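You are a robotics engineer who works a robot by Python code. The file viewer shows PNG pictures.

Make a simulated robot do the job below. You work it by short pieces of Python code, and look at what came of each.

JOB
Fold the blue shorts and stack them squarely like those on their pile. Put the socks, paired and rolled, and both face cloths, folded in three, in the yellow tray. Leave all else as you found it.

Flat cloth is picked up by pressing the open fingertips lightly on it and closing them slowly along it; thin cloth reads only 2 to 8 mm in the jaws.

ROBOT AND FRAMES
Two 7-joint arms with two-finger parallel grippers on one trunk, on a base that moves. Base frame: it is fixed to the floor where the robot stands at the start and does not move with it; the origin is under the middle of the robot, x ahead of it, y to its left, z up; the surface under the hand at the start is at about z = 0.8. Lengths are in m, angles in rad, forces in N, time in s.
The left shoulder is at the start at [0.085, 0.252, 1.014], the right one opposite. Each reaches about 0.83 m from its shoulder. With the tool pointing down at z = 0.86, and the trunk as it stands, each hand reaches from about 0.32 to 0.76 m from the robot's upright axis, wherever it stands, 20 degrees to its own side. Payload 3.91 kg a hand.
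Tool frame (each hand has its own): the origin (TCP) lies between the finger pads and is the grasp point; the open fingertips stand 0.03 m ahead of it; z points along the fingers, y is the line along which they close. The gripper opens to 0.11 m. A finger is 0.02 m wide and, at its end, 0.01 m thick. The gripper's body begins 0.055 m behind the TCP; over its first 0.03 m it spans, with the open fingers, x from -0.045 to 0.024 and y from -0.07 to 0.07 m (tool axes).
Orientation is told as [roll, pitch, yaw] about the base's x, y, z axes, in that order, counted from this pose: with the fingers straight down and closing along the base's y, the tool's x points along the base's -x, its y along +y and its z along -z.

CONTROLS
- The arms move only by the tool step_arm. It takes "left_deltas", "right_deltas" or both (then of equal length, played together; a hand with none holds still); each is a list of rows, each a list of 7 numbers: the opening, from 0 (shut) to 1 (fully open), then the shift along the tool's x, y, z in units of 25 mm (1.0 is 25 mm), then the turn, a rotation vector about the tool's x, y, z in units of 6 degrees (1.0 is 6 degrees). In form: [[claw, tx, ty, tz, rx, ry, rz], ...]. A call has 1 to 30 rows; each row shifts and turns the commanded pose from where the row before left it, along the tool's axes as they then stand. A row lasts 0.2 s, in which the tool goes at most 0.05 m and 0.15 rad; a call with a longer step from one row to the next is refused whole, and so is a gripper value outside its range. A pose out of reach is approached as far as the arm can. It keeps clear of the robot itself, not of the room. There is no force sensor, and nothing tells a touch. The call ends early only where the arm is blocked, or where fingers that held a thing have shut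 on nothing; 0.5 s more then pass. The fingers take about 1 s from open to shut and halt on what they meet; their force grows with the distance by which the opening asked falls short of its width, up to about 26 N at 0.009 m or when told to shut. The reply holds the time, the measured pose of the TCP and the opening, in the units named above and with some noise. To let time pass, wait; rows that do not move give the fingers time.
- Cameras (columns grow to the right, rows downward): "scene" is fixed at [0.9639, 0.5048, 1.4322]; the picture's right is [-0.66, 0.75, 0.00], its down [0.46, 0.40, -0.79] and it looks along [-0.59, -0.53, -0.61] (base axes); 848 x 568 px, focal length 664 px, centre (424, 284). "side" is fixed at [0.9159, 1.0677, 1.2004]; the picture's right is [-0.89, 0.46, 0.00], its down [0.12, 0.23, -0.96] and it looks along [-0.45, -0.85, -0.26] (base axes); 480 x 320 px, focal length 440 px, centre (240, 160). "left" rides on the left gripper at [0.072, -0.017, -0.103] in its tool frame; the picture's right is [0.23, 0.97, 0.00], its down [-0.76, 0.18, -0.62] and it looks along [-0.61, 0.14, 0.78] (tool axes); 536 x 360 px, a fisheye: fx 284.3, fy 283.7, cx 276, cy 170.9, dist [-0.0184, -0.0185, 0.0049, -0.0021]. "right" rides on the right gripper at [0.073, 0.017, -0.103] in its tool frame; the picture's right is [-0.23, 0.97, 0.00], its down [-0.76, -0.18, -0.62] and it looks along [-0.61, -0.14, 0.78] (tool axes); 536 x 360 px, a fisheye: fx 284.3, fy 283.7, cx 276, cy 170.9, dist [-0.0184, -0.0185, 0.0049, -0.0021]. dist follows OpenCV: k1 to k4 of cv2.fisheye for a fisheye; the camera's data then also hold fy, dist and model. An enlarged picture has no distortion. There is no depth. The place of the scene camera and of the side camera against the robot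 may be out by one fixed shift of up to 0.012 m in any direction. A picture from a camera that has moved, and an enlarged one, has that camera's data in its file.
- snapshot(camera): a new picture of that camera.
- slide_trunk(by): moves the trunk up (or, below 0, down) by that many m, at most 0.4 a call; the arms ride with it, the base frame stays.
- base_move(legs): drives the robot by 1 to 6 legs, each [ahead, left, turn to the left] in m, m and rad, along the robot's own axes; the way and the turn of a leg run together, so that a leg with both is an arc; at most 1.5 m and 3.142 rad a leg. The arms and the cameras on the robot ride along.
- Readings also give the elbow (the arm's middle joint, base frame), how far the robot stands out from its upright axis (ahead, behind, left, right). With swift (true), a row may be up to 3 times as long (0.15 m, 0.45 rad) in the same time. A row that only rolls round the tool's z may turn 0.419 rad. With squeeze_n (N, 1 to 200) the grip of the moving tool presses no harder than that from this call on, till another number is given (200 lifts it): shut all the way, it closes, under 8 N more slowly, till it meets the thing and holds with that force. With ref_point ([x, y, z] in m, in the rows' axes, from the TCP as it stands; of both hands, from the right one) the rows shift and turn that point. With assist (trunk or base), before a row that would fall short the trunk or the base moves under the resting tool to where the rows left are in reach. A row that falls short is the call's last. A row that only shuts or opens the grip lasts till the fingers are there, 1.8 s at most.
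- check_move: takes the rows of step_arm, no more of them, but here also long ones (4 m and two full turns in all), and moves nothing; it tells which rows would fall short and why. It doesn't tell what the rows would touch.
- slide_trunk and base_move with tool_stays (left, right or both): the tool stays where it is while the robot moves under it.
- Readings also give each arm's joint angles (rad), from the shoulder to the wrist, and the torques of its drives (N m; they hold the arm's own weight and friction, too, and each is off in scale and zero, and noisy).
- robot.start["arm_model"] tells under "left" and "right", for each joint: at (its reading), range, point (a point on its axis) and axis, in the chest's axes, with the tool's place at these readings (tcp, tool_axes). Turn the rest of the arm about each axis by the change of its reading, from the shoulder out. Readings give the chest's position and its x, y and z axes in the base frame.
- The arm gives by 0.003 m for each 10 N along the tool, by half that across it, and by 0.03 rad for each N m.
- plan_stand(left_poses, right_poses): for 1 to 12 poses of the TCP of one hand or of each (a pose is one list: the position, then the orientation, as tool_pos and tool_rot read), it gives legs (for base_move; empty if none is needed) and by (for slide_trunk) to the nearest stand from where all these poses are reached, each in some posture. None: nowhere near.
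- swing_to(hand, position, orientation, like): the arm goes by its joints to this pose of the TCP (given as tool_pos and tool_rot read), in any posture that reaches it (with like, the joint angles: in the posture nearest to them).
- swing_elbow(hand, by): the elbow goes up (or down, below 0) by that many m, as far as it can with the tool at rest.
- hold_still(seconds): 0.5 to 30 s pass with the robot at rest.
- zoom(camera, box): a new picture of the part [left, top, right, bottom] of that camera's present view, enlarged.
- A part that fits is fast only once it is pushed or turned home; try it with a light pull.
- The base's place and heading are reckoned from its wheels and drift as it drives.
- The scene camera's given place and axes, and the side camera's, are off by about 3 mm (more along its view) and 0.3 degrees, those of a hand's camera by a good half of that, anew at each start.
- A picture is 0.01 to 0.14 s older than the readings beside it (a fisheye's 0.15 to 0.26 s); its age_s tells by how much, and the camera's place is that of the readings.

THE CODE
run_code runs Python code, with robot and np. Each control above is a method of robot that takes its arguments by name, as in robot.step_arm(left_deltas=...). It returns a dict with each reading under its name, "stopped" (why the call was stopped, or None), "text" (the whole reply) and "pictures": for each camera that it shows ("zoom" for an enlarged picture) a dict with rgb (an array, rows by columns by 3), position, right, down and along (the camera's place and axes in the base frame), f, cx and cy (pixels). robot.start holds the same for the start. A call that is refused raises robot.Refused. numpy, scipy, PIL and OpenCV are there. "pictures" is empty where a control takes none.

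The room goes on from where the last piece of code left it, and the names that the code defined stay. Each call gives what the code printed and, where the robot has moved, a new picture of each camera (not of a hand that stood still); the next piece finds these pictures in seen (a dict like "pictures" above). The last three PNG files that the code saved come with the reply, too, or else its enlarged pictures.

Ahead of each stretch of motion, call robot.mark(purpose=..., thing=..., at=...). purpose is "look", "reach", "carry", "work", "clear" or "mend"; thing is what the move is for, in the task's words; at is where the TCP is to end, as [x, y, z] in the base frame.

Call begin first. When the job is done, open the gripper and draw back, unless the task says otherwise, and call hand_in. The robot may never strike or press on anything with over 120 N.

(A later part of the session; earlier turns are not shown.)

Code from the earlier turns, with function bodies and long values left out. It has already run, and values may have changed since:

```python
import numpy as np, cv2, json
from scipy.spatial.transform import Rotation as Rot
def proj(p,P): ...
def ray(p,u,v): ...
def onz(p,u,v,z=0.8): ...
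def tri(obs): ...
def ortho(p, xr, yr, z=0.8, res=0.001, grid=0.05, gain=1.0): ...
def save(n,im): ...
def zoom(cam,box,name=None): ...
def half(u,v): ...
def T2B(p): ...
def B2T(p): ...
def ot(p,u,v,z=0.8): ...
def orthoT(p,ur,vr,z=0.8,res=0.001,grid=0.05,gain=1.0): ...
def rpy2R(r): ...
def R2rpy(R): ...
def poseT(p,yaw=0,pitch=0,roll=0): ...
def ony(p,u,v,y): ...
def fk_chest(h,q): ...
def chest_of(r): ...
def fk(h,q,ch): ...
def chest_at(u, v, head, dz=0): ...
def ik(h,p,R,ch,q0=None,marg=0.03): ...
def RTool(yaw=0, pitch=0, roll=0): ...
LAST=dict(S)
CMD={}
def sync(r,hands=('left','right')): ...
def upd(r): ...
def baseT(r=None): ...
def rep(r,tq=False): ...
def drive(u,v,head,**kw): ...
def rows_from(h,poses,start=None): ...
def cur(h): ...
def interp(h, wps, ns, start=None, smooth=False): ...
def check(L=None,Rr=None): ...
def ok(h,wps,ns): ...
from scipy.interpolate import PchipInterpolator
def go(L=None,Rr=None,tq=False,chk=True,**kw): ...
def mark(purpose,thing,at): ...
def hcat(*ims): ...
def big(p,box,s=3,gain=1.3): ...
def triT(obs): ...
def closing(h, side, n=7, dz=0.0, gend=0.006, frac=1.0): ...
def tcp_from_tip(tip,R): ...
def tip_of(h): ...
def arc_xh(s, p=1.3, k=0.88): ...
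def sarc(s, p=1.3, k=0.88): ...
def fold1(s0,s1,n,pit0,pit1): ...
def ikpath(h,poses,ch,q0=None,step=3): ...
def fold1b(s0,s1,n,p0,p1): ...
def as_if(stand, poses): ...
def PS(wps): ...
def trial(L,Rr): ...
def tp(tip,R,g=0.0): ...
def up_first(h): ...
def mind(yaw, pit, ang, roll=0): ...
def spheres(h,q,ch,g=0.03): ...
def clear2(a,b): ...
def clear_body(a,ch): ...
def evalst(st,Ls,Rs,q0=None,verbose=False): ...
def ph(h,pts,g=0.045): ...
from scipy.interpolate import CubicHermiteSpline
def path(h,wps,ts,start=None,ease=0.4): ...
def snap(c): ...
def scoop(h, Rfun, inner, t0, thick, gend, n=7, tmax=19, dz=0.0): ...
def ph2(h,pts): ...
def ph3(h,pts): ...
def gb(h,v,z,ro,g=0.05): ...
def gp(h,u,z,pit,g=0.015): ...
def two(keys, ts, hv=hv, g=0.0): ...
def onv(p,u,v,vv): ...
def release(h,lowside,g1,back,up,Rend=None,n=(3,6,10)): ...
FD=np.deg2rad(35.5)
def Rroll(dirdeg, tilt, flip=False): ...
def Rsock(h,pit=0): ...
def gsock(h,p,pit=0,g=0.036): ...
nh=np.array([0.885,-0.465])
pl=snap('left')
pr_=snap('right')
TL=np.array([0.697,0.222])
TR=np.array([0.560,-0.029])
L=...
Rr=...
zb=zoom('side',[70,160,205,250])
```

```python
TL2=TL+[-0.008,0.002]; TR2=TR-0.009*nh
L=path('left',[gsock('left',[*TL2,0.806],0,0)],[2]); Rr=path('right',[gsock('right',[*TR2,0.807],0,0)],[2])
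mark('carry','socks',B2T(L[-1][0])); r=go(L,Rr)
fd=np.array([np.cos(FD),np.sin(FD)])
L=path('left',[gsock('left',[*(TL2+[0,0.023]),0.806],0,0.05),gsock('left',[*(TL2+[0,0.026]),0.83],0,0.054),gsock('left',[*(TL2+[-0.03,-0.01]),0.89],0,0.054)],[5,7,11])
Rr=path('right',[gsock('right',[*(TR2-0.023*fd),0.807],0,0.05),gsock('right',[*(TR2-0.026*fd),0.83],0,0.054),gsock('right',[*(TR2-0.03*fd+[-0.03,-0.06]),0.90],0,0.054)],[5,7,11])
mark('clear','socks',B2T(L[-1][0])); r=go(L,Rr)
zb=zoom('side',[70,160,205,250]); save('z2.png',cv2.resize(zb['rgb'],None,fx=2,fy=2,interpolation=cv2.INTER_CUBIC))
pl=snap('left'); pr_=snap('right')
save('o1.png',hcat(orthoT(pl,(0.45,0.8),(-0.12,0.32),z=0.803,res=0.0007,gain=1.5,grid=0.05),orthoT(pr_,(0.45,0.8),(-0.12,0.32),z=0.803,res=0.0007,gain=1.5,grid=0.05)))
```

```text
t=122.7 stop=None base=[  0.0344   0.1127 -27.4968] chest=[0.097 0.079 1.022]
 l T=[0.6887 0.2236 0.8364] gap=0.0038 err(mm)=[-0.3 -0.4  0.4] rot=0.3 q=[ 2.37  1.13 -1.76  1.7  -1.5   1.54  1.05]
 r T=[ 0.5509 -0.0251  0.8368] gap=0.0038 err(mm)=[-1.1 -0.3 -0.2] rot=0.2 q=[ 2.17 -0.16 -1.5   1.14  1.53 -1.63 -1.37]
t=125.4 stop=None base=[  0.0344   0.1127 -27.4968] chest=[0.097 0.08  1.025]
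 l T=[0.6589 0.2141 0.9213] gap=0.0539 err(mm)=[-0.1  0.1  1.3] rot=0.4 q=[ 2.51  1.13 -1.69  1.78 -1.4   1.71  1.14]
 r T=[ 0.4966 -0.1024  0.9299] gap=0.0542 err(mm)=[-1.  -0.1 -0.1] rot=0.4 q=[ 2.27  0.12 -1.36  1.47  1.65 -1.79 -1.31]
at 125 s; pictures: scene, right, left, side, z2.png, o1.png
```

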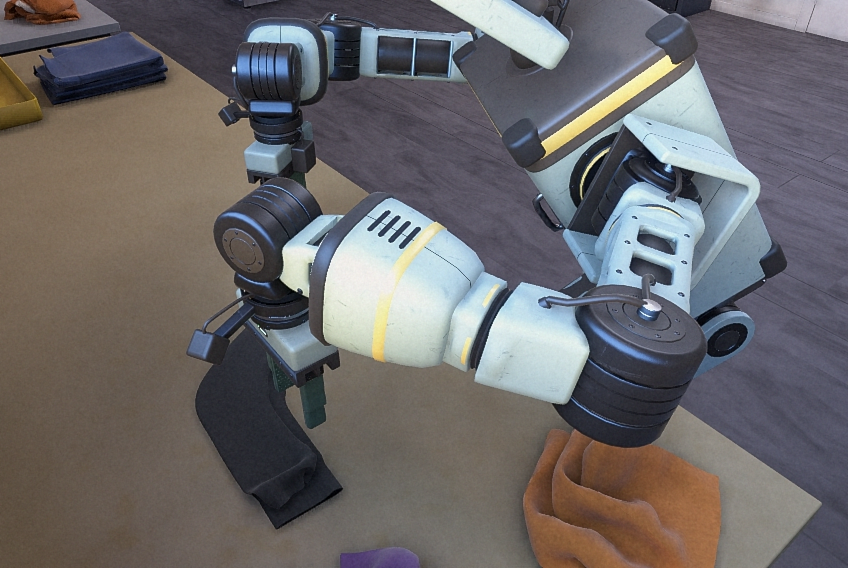

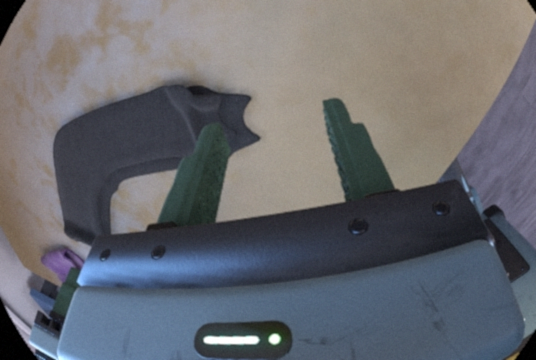

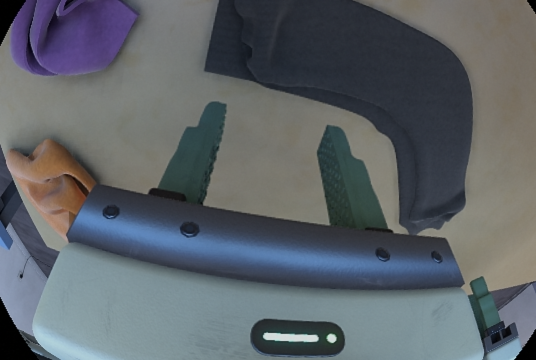

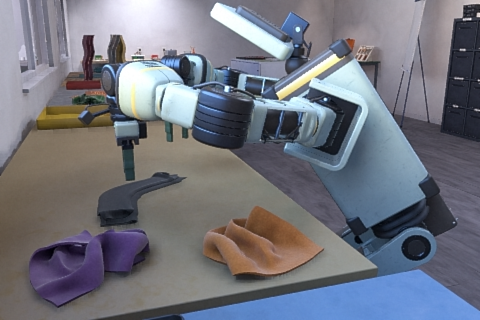

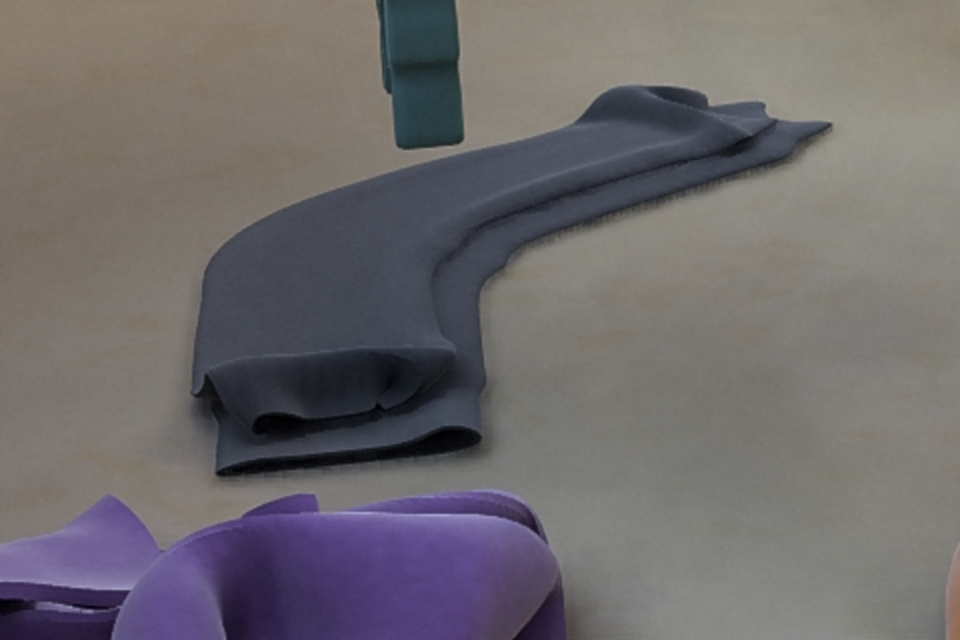

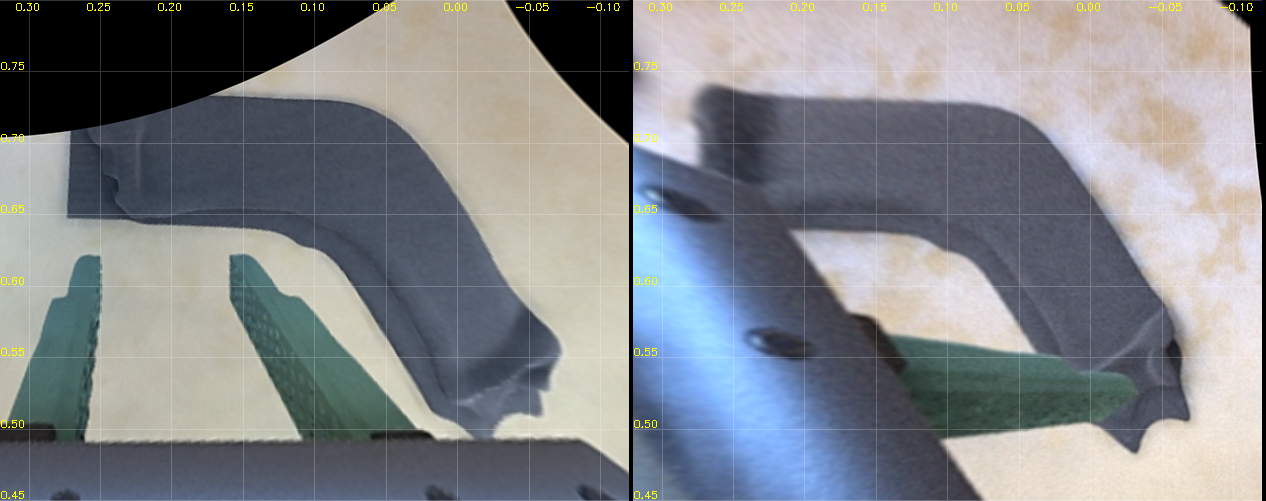

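```python
FD=32.5
def dvec(a): return np.array([np.cos(np.deg2rad(a)),np.sin(np.deg2rad(a)),0])
H0=np.array([0.4965,-0.050,0])
def RR_(d,t): return Rroll(d,t,1)
c=H0+dvec(FD)*0.022
L=path('left',[tp([0.60,0.08,0.885],RR_(60,-3),0.048),tp(c+[0,0,0.845],RR_(FD,-8),0.044)],[6,13])
Rr=path('right',[([0.36,-0.28,0.95],None,0.054)],[9])
Rr=Rr+[Rr[-1]]*4
print(evalst(tuple(baseT()),L[::2],Rr[::2]))
mark('reach','socks',B2T(L[-1][0]))
r=go(L,Rr,chk=False)
def orthoD(p,c,d,a,b,z,res=0.0004,gain=1.7,grid=0.02):
    # up = direction d from point c ; labels: along (rows), left (cols)
    q=dict(p); M=np.stack([dvec(d),dvec(d+90),[0,0,1]],1)
    q['position']=(B2T(p['position'])-np.array([c[0],c[1],0]))@M
    for k in ('right','down','along'): q[k]=B2T(p[k])@M
    return ortho(q,a,b,z,res,grid,gain)
pl=snap('left')
save('o1.png',hcat(orthoD(pl,H0,FD,(-0.04,0.2),(-0.08,0.1),0.803),big(pl,(130,0,430,220),3,1.7)))
za=zoom('scene',[170,230,380,400],'z1.png')
```

```text
[0.    0.134 0.147 1.513]
t=128.5 stop=None base=[  0.0345   0.1127 -27.4968] chest=[0.097 0.079 1.023]
 l T=[ 0.5103 -0.04    0.8754] gap=0.0448 err(mm)=[-1.2  0.4  0.7] rot=0.1 q=[ 2.42  0.42 -1.69  1.83 -1.46  1.6   0.87]
 r T=[ 0.3593 -0.2806  0.9509] gap=0.0542 err(mm)=[-0.7 -0.6  0.9] rot=0.3 q=[ 2.36  0.78 -1.38  1.96  1.81 -1.81 -1.46]
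at 128 s; pictures: scene, right, left, side, o1.png, z1.png
```

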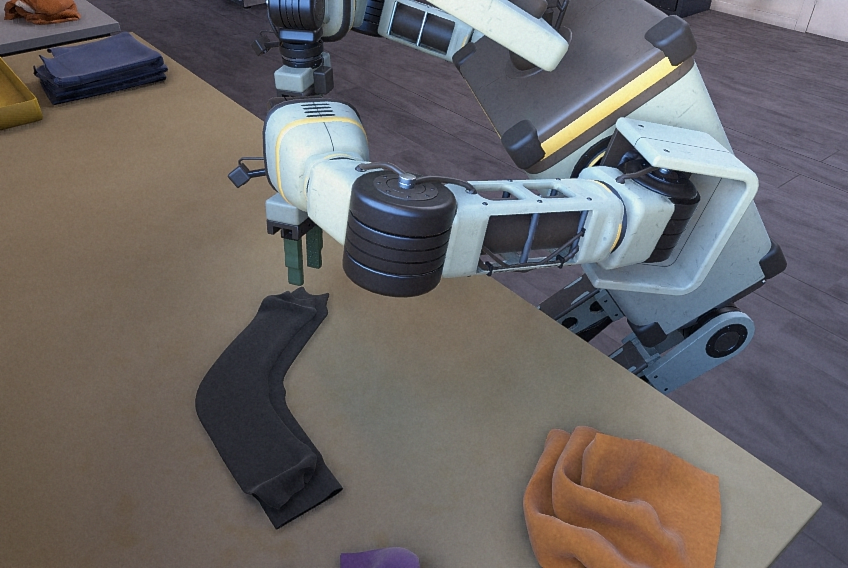

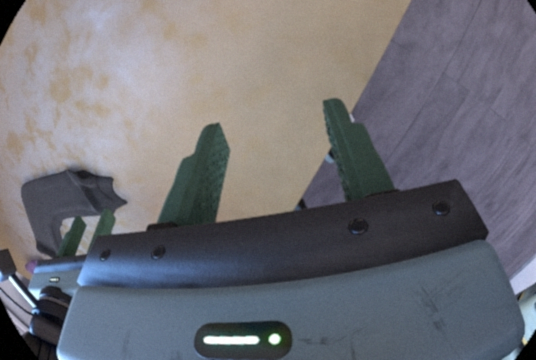

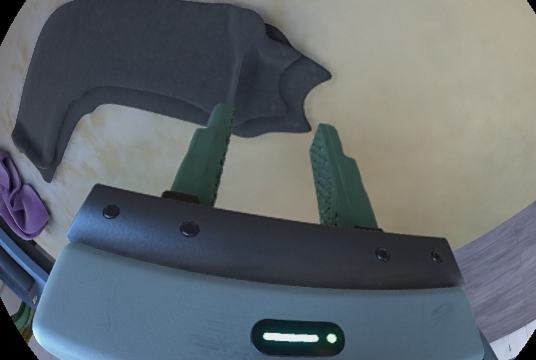

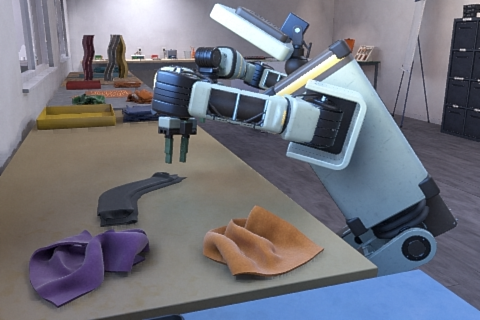

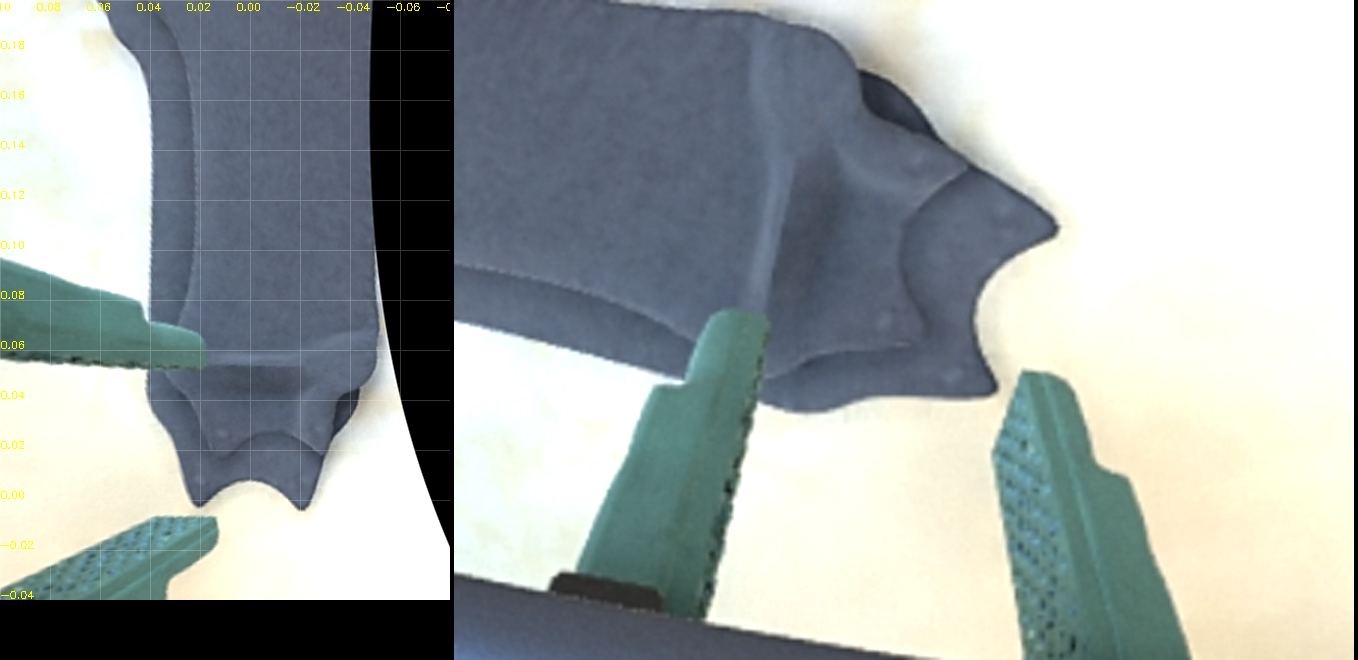

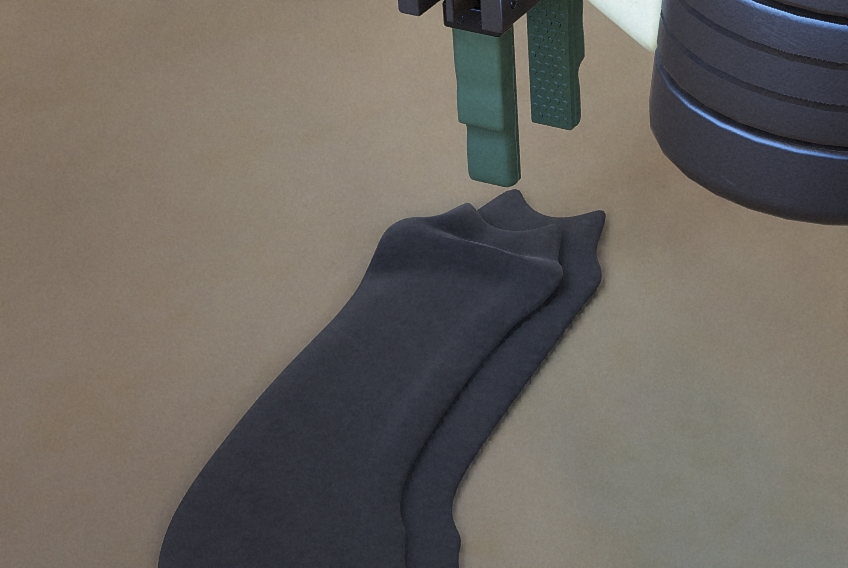

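```python
c=H0+dvec(FD)*0.0245-dvec(FD+90)*0.003
L=path('left',[tp(c+[0,0,0.812],RR_(FD,-8),0.045),tp(c+[0,0,0.7995],RR_(FD,-8),0.045)],[2,5])
mark('reach','socks',B2T(L[-1][0])); r=go(L,tq=True)
L=scoop('left',lambda t:RR_(FD,-t),dvec(FD),8,0.0078,0.009,n=7,tmax=22)
mark('work','socks',B2T(L[-1][0])); r=go(L,tq=True)
def look(box=[220,250,380,357],sbox=[120,150,210,210]):
    global za,zb,pl
    za=zoom('scene',box); zb=zoom('side',sbox); pl=snap('left')
    g=lambda im,k: np.clip(im*float(k),0,255).astype(np.uint8)
    save('z1.png',hcat(g(cv2.resize(za['rgb'],None,fx=.8,fy=.8,interpolation=cv2.INTER_AREA),1.5),g(cv2.resize(zb['rgb'],None,fx=1.42,fy=1.42,interpolation=cv2.INTER_CUBIC),1.4)))
    save('z2.png',big(pl,(120,0,440,220),3,1.6))
look()
```

```text
t=129.6 stop=None base=[  0.0345   0.1127 -27.4968] chest=[0.097 0.08  1.023]
 l T=[ 0.5146 -0.0409  0.8312] gap=0.0444 err(mm)=[-0.7  0.7  2. ] rot=0.2 q=[ 2.34  0.42 -1.74  1.83 -1.54  1.54  0.88] tq=[15.68, 0.23, 5.76, -0.31, -0.42, 0.01, 0.32]
 r T=[ 0.3591 -0.2804  0.9508] gap=0.0542 err(mm)=[-0.9 -0.4  0.8] rot=0.3 q=[ 2.35  0.78 -1.38  1.96  1.81 -1.81 -1.46] tq=[16.51, 0.12, 7.04, -2.42, -0.19, 0.05, -0.03]
t=131.5 stop=None base=[  0.0345   0.1127 -27.4968] chest=[0.097 0.08  1.023]
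 l T=[ 0.5243 -0.0348  0.8299] gap=0.0053 err(mm)=[-0.3  0.8  1.1] rot=0.4 q=[ 2.39  0.33 -1.82  1.83 -1.64  1.66  0.96] tq=[17.9, 1.13, 6.29, -0.12, -0.41, 0.49, 0.35]
 r T=[ 0.3593 -0.2805  0.9507] gap=0.0542 err(mm)=[-0.7 -0.5  0.7] rot=0.3 q=[ 2.35  0.78 -1.38  1.96  1.81 -1.81 -1.46] tq=[16.68, 0.03, 7.04, -2.47, -0.2, 0.02, -0.04]
at 132 s; pictures: scene, left, side, z1.png, z2.png
```

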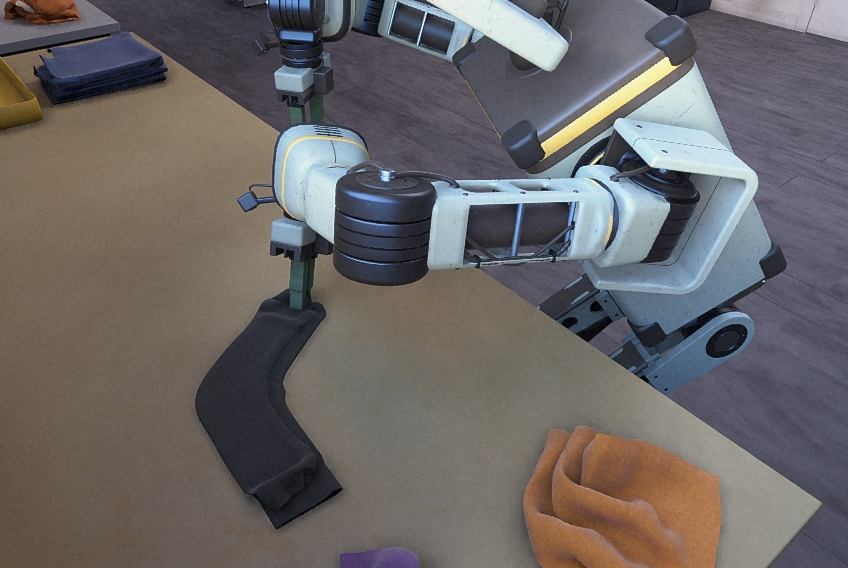

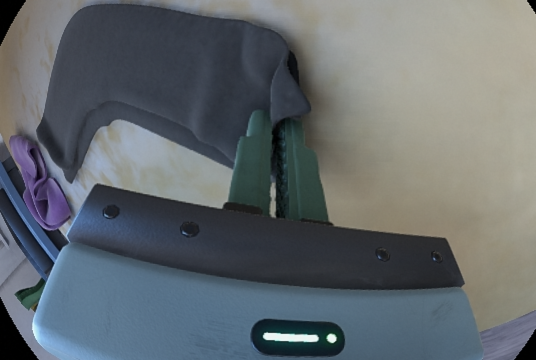

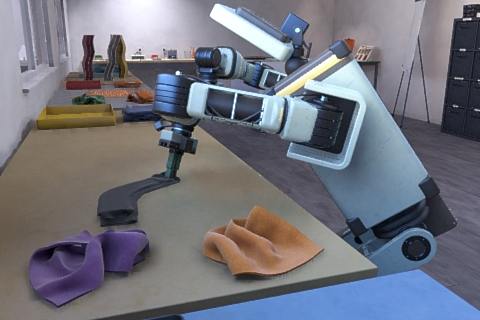

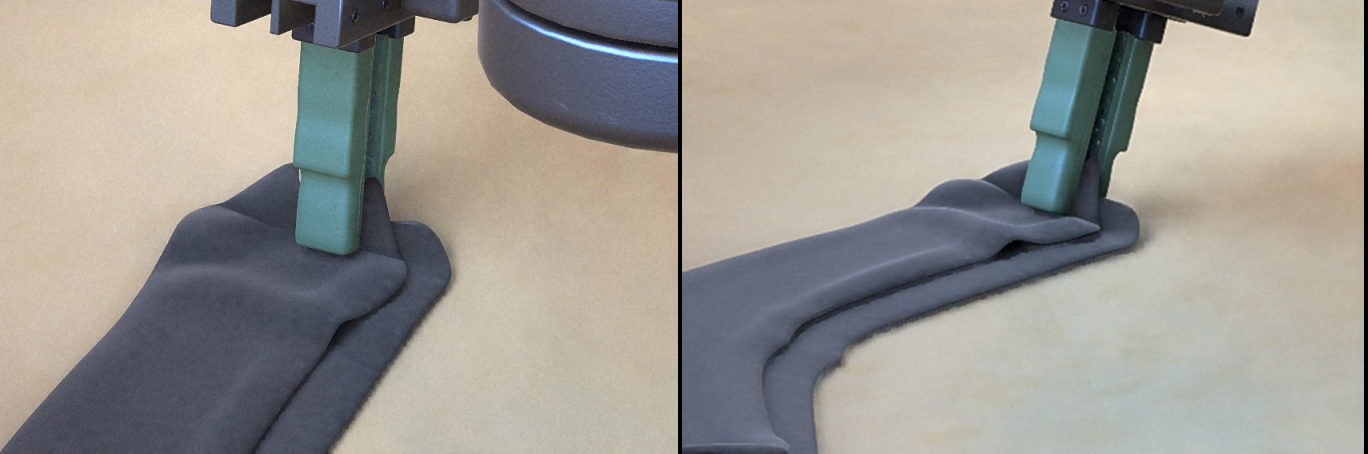

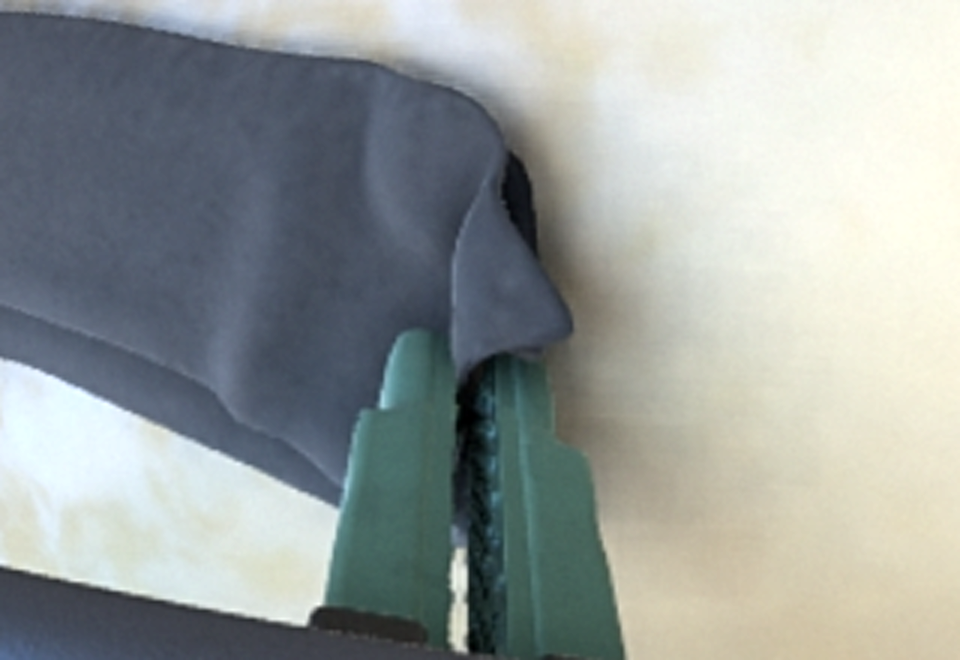

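```python
za=zoom('scene',[260,278,340,331]); zr_=zoom('right',[40,150,160,270]); zl=zoom('left',[230,40,350,160])
g=lambda im,k: np.clip(im*float(k),0,255).astype(np.uint8)
save('z1.png',g(za['rgb'],1.9)); save('z2.png',hcat(g(zr_['rgb'],1.7),g(zl['rgb'],1.8)))
```

```text
at 132 s; pictures: z1.png, z2.png
```

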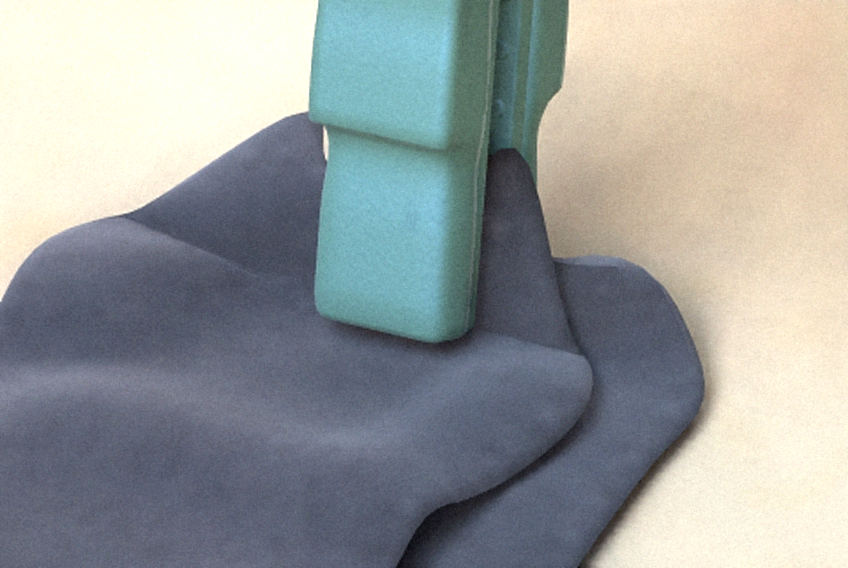

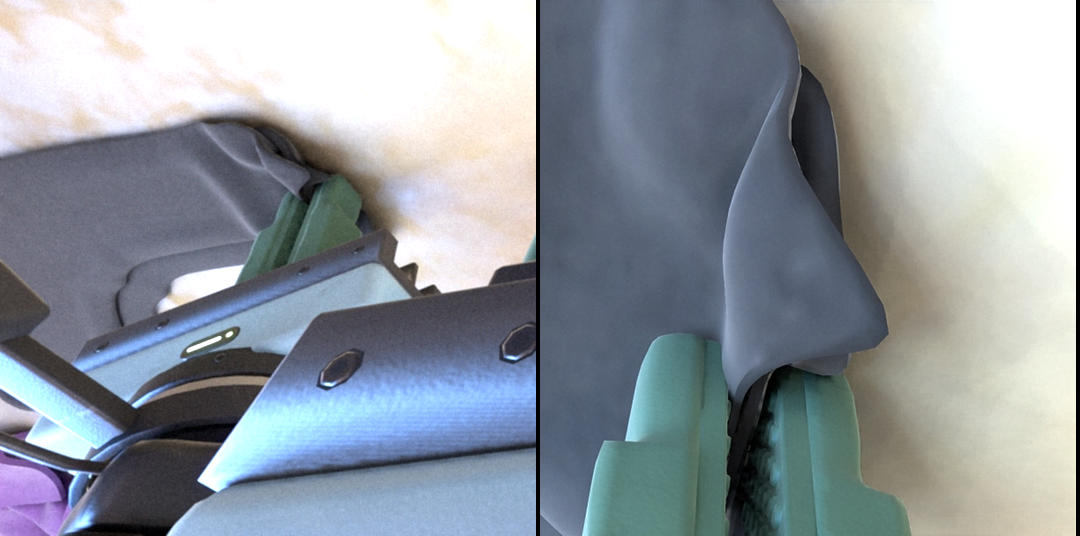

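```python
def tipath(h,keys,ts,Rfun):
    # keys: (u,v,z,dir,tilt,gap) of the tip centre, first = start
    K=np.array(keys,float); t=np.array(ts,float); D=PchipInterpolator(t,K).derivative()(t)
    D[0]=0.6*(K[1]-K[0])/(t[1]-t[0]); D[-1]=0.6*(K[-1]-K[-2])/(t[-1]-t[-2])
    D[:,4]=np.interp(t,(t[1:]+t[:-1])/2,np.diff(K[:,4])/np.diff(t))*np.r_[1,(np.diff(K[:,4])[1:]*np.diff(K[:,4])[:-1]>0),1]
    tt=np.arange(1,ts[-1]+1); X=CubicHermiteSpline(t,K,D)(tt); G=np.interp(tt,t,K[:,5]); out=[]
    for x,g in zip(X,G):
        R=Rfun(x[3],x[4]); out.append((T2B(tcp_from_tip(x[:3],R)),R,float(g)))
    ra=max(Rot.from_matrix(a.T@b[1]).magnitude() for a,b in zip([CMD[h][1]]+[o[1] for o in out[:-1]],out))
    if ra>0.149: print('WARNING rot',ra)
    return out
t0=tip_of('left'); d=dvec(FD); print(t0,(t0-H0)@d)
def K(p,z,dr,t,g): return (p[0],p[1],z,dr,t,g)
L=tipath('left',[K(t0,t0[2],FD,-22,0),K(t0+d*0.004,0.822,FD,15,0),K(t0+d*0.018,0.824,FD,55,0)],[0,5,11],RR_)
mark('work','socks',B2T(L[-1][0])); r=go(L,tq=True)
look()
zr_=zoom('right',[20,140,160,280]); save('z3.png',np.clip(zr_['rgb']*1.7,0,255).astype(np.uint8))
```

```text
[ 0.53404772 -0.02963653  0.80094567] 0.042608704201134655
t=134.2 stop=None base=[  0.0344   0.1127 -27.4968] chest=[0.097 0.079 1.024]
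 l T=[ 0.5698 -0.0063  0.8416] gap=0.0049 err(mm)=[-0.2  0.4  0.4] rot=0.2 q=[ 1.95  0.72 -1.38  1.42 -0.8   1.44  0.09] tq=[18.58, 0.87, 7.2, 1.52, 0.76, 0.23, 0.31]
 r T=[ 0.3595 -0.2806  0.9504] gap=0.0542 err(mm)=[-0.5 -0.6  0.4] rot=0.3 q=[ 2.35  0.78 -1.38  1.96  1.8  -1.81 -1.46] tq=[16.57, -0.35, 7.0, -2.48, -0.16, 0.06, -0.04]
at 134 s; pictures: scene, left, side, z1.png, z2.png, z3.png
```

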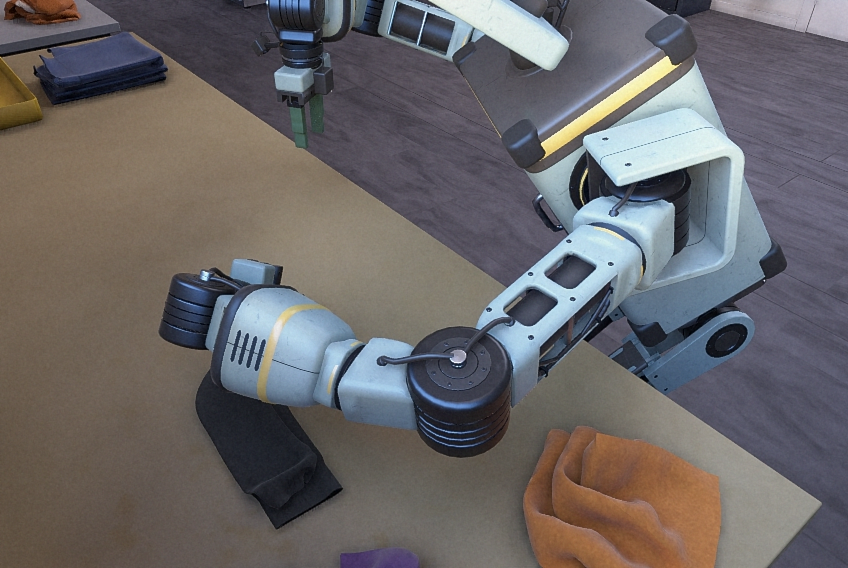

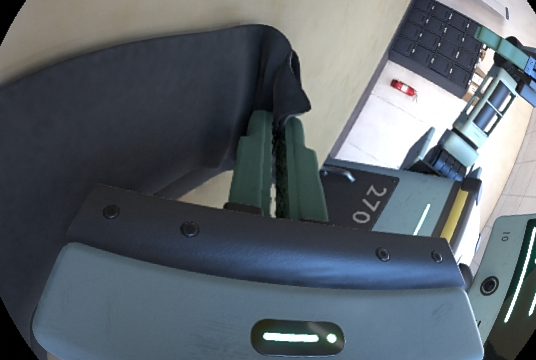

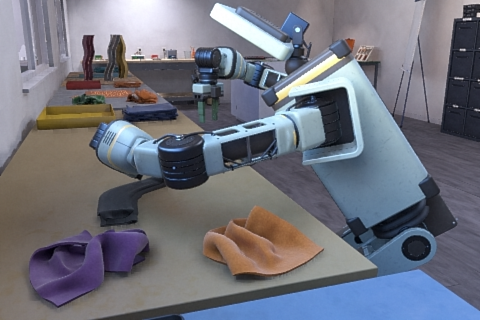

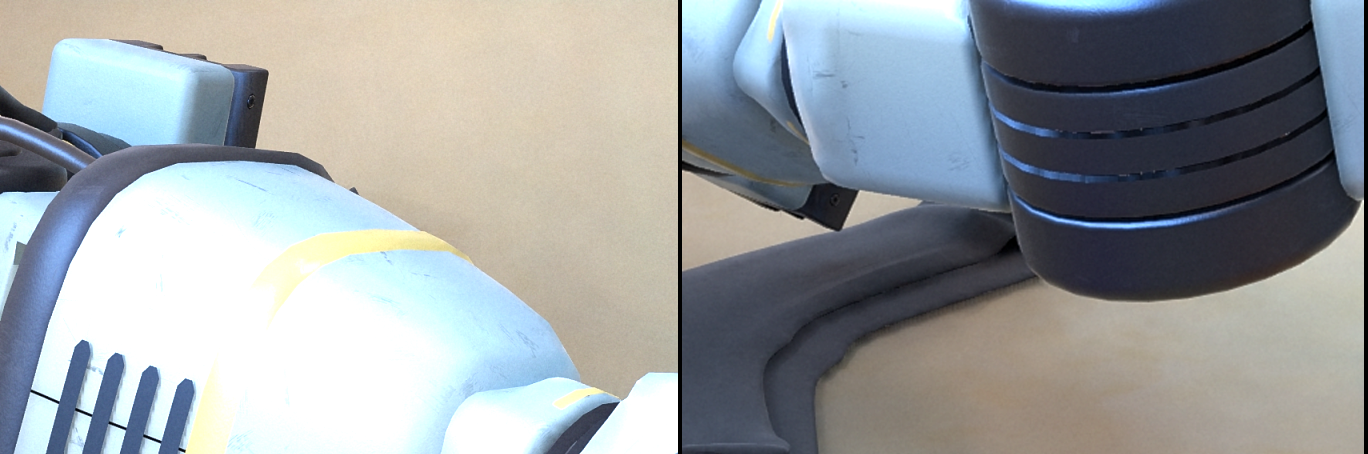

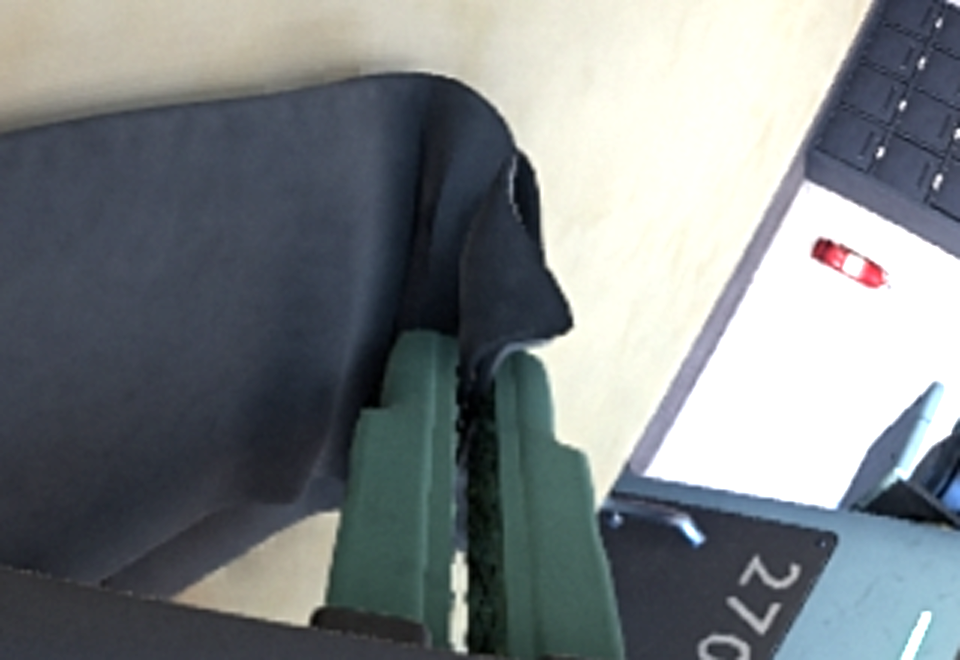

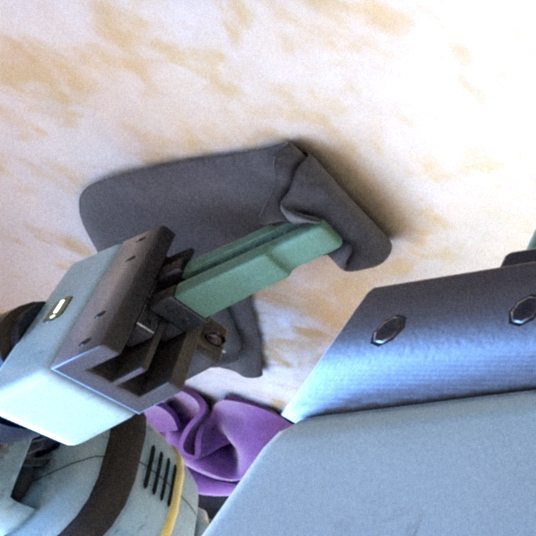

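```python
def let_go(dr,tilt,g1,hover,tilt2=-10,g2=0.045,dr2=None,out=0.035):
    t0=tip_of('left'); g0=LAST['left_finger_gap']; d=dvec(dr); tr_=np.deg2rad(tilt)
    back=d*np.sin(tr_)+np.array([0,0,np.cos(tr_)]); upv=-d*np.cos(tr_)+np.array([0,0,np.sin(tr_)])
    p1=t0+upv*(g1-g0)/2; p2=p1+back*out
    n=int(np.ceil((tilt-tilt2)/8.0))
    keys=[K(t0,t0[2],dr,tilt,g0),K(p1,p1[2],dr,tilt,g1),K(p2,p2[2],dr,tilt-4,g1),K(hover,hover[2],dr if dr2 is None else dr2,tilt2,g2)]
    return tipath('left',keys,[0,2,5,5+n+1],RR_)
hov=H0+dvec(FD)*0.06+[0,0,0.865]
L=let_go(FD,55,0.016,hov)
mark('work','socks',B2T(L[-1][0])); r=go(L)
print(B2T(r['left_elbow']))
def look(box=[220,250,380,357],sbox=[120,150,210,210],rbox=[20,140,160,280]):
    global za,zb,pl,zr_
    za=zoom('scene',box); zb=zoom('side',sbox); pl=snap('left'); zr_=zoom('right',rbox)
    g=lambda im,k: np.clip(im*float(k),0,255).astype(np.uint8)
    save('z1.png',hcat(g(cv2.resize(za['rgb'],None,fx=.8,fy=.8,interpolation=cv2.INTER_AREA),1.6),g(cv2.resize(zb['rgb'],None,fx=1.42,fy=1.42,interpolation=cv2.INTER_CUBIC),1.5)))
    save('z2.png',hcat(big(pl,(120,0,400,180),3,1.6),g(zr_['rgb'],1.6)))
look()
save('z3.png',orthoD(pl,H0,FD,(0.0,0.2),(-0.08,0.1),0.812))
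```

```text
t=137.7 stop=None base=[  0.0344   0.1127 -27.4968] chest=[0.097 0.08  1.024]
 l T=[ 0.542  -0.0201  0.8957] gap=0.0451 err(mm)=[-0.7  0.5  1.2] rot=0.1 q=[ 2.44  0.48 -1.68  1.8  -1.47  1.66  0.78]
 r T=[ 0.3596 -0.2804  0.9503] gap=0.0542 err(mm)=[-0.4 -0.4  0.3] rot=0.3 q=[ 2.35  0.78 -1.38  1.96  1.8  -1.81 -1.46]
[0.55217415 0.26852133 1.089     ]
at 138 s; pictures: scene, left, side, z1.png, z2.png, z3.png
```

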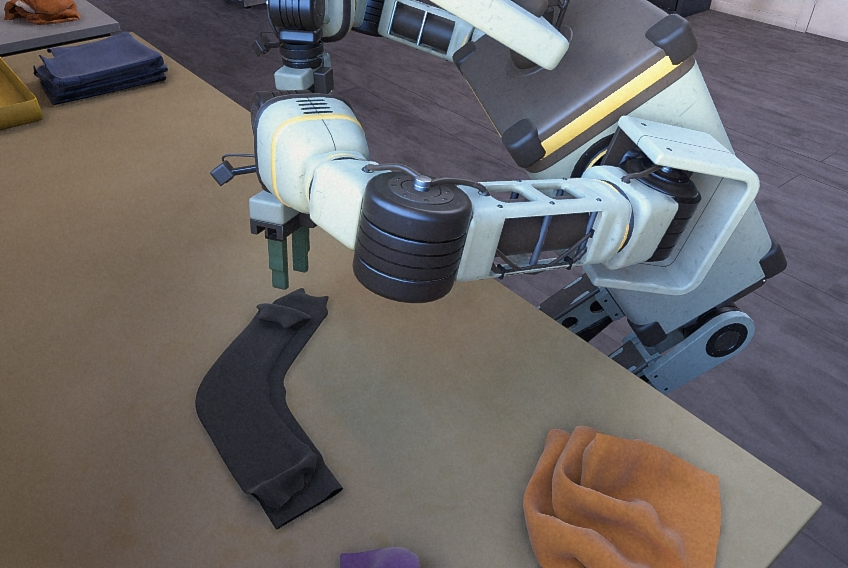

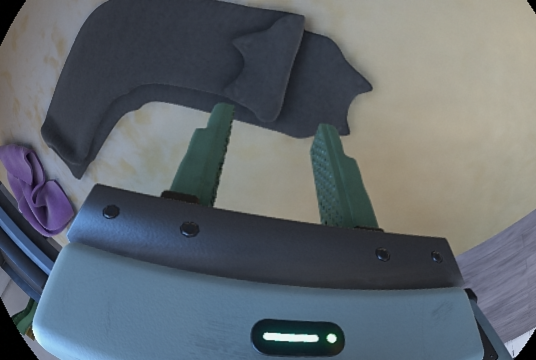

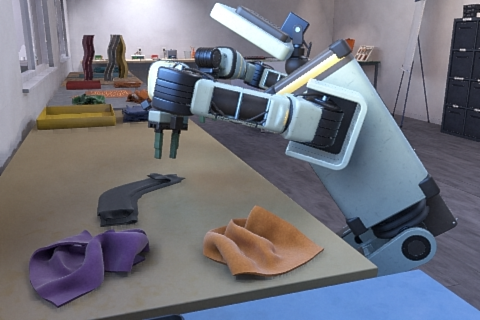

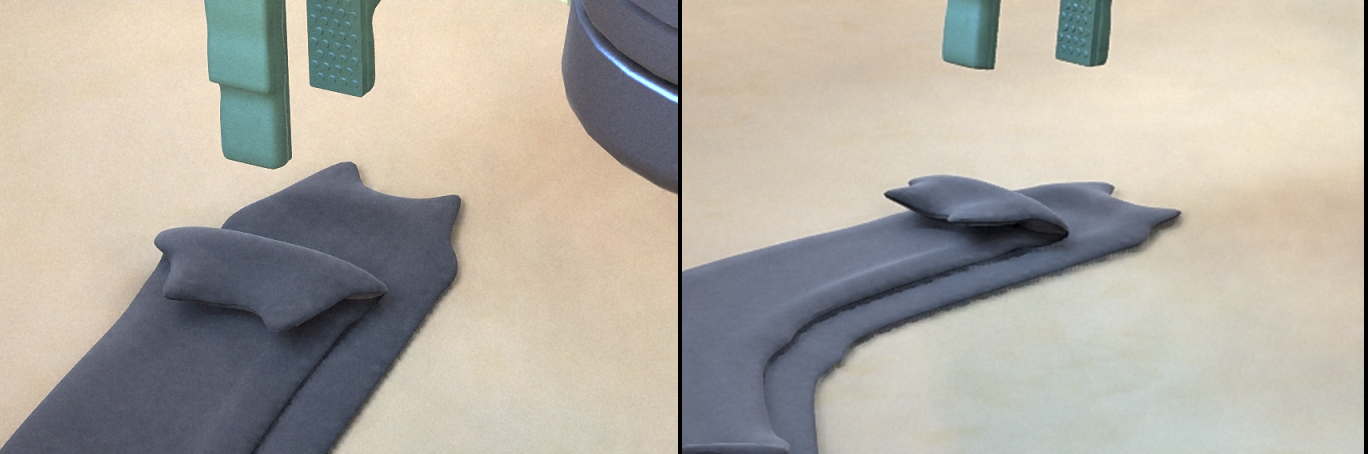

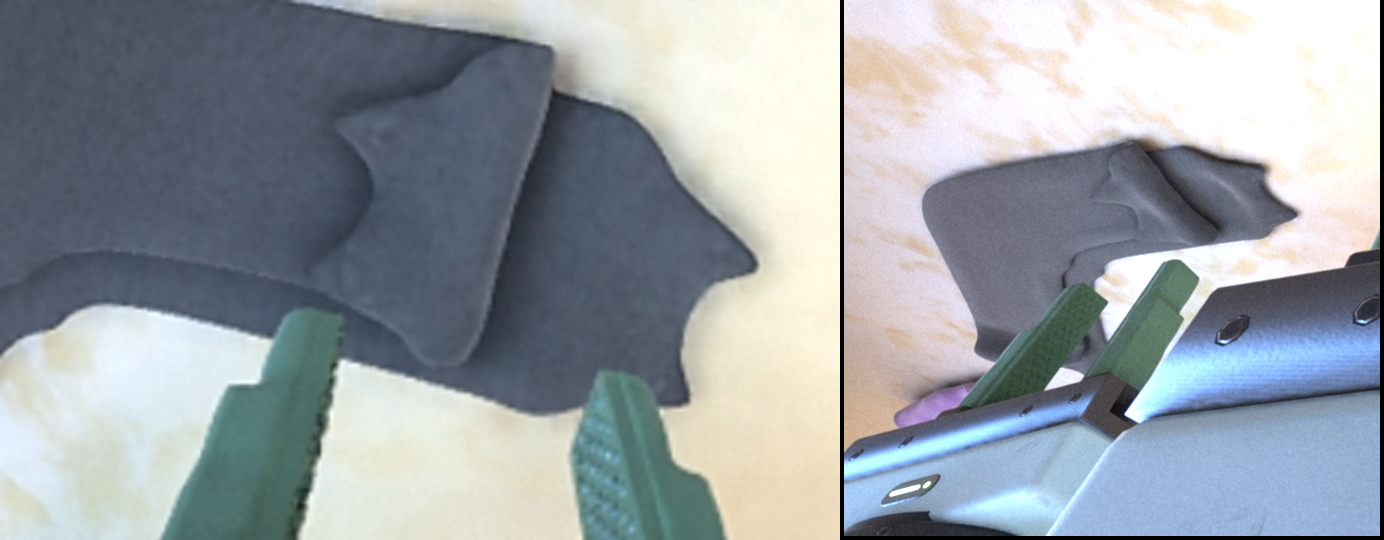

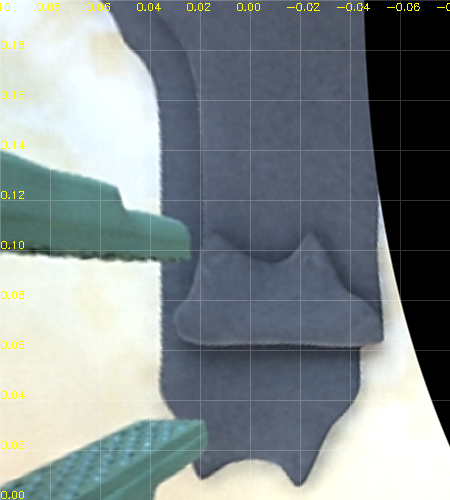

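```python
d=dvec(FD); P_=lambda s,l=0.0: H0+d*s+dvec(FD+90)*l
L=tipath('left',[K(tip_of('left'),tip_of('left')[2],FD,-10,0.045),K(P_(0.024),0.815,FD,-6,0.036),K(P_(0.024),0.7975,FD,-5,0.036)],[0,4,7],RR_)
mark('mend','socks',B2T(L[-1][0])); r=go(L)
L=scoop('left',lambda t:RR_(FD,-t),d,5,0.004,0.007,n=6,tmax=15,dz=-0.0005)
r=go(L); print('gap',r['left_finger_gap'])
if r['left_finger_gap']>0.002:
    t0=tip_of('left')
    L=tipath('left',[K(t0,t0[2],FD,-15,0),K(P_(0.05,-0.002),0.83,FD,18,0),K(P_(0.08,-0.004),0.824,FD,50,0)],[0,5,10],RR_)
    mark('work','socks',B2T(L[-1][0])); r=go(L)
look()
```

```text
t=139.3 stop=None base=[  0.0345   0.1127 -27.4968] chest=[0.097 0.08  1.024]
 l T=[ 0.5136 -0.0378  0.8295] gap=0.0360 err(mm)=[-1.   0.7  2.1] rot=0.2 q=[ 2.33  0.44 -1.72  1.83 -1.52  1.52  0.86]
 r T=[ 0.3593 -0.2803  0.9505] gap=0.0542 err(mm)=[-0.7 -0.3  0.5] rot=0.3 q=[ 2.35  0.78 -1.38  1.96  1.8  -1.81 -1.46]
t=141.0 stop=None base=[  0.0344   0.1127 -27.4968] chest=[0.097 0.08  1.024]
 l T=[ 0.5209 -0.0333  0.8289] gap=0.0046 err(mm)=[-2.1 -0.2  2. ] rot=0.5 q=[ 2.36  0.4  -1.77  1.84 -1.59  1.58  0.9 ]
 r T=[ 0.3591 -0.2805  0.9504] gap=0.0542 err(mm)=[-0.9 -0.5  0.4] rot=0.3 q=[ 2.35  0.78 -1.38  1.96  1.8  -1.81 -1.46]
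gap 0.0046
t=143.5 stop=None base=[  0.0345   0.1127 -27.4968] chest=[0.097 0.079 1.022]
 l T=[0.5857 0.0022 0.8436] gap=0.0042 err(mm)=[0.2 0.3 0.3] rot=0.2 q=[ 2.    0.73 -1.4   1.4  -0.85  1.47  0.1 ]
 r T=[ 0.3595 -0.2807  0.9502] gap=0.0542 err(mm)=[-0.5 -0.7  0.2] rot=0.3 q=[ 2.36  0.78 -1.38  1.96  1.81 -1.81 -1.46]
at 143 s; pictures: scene, left, side, z1.png, z2.png
```

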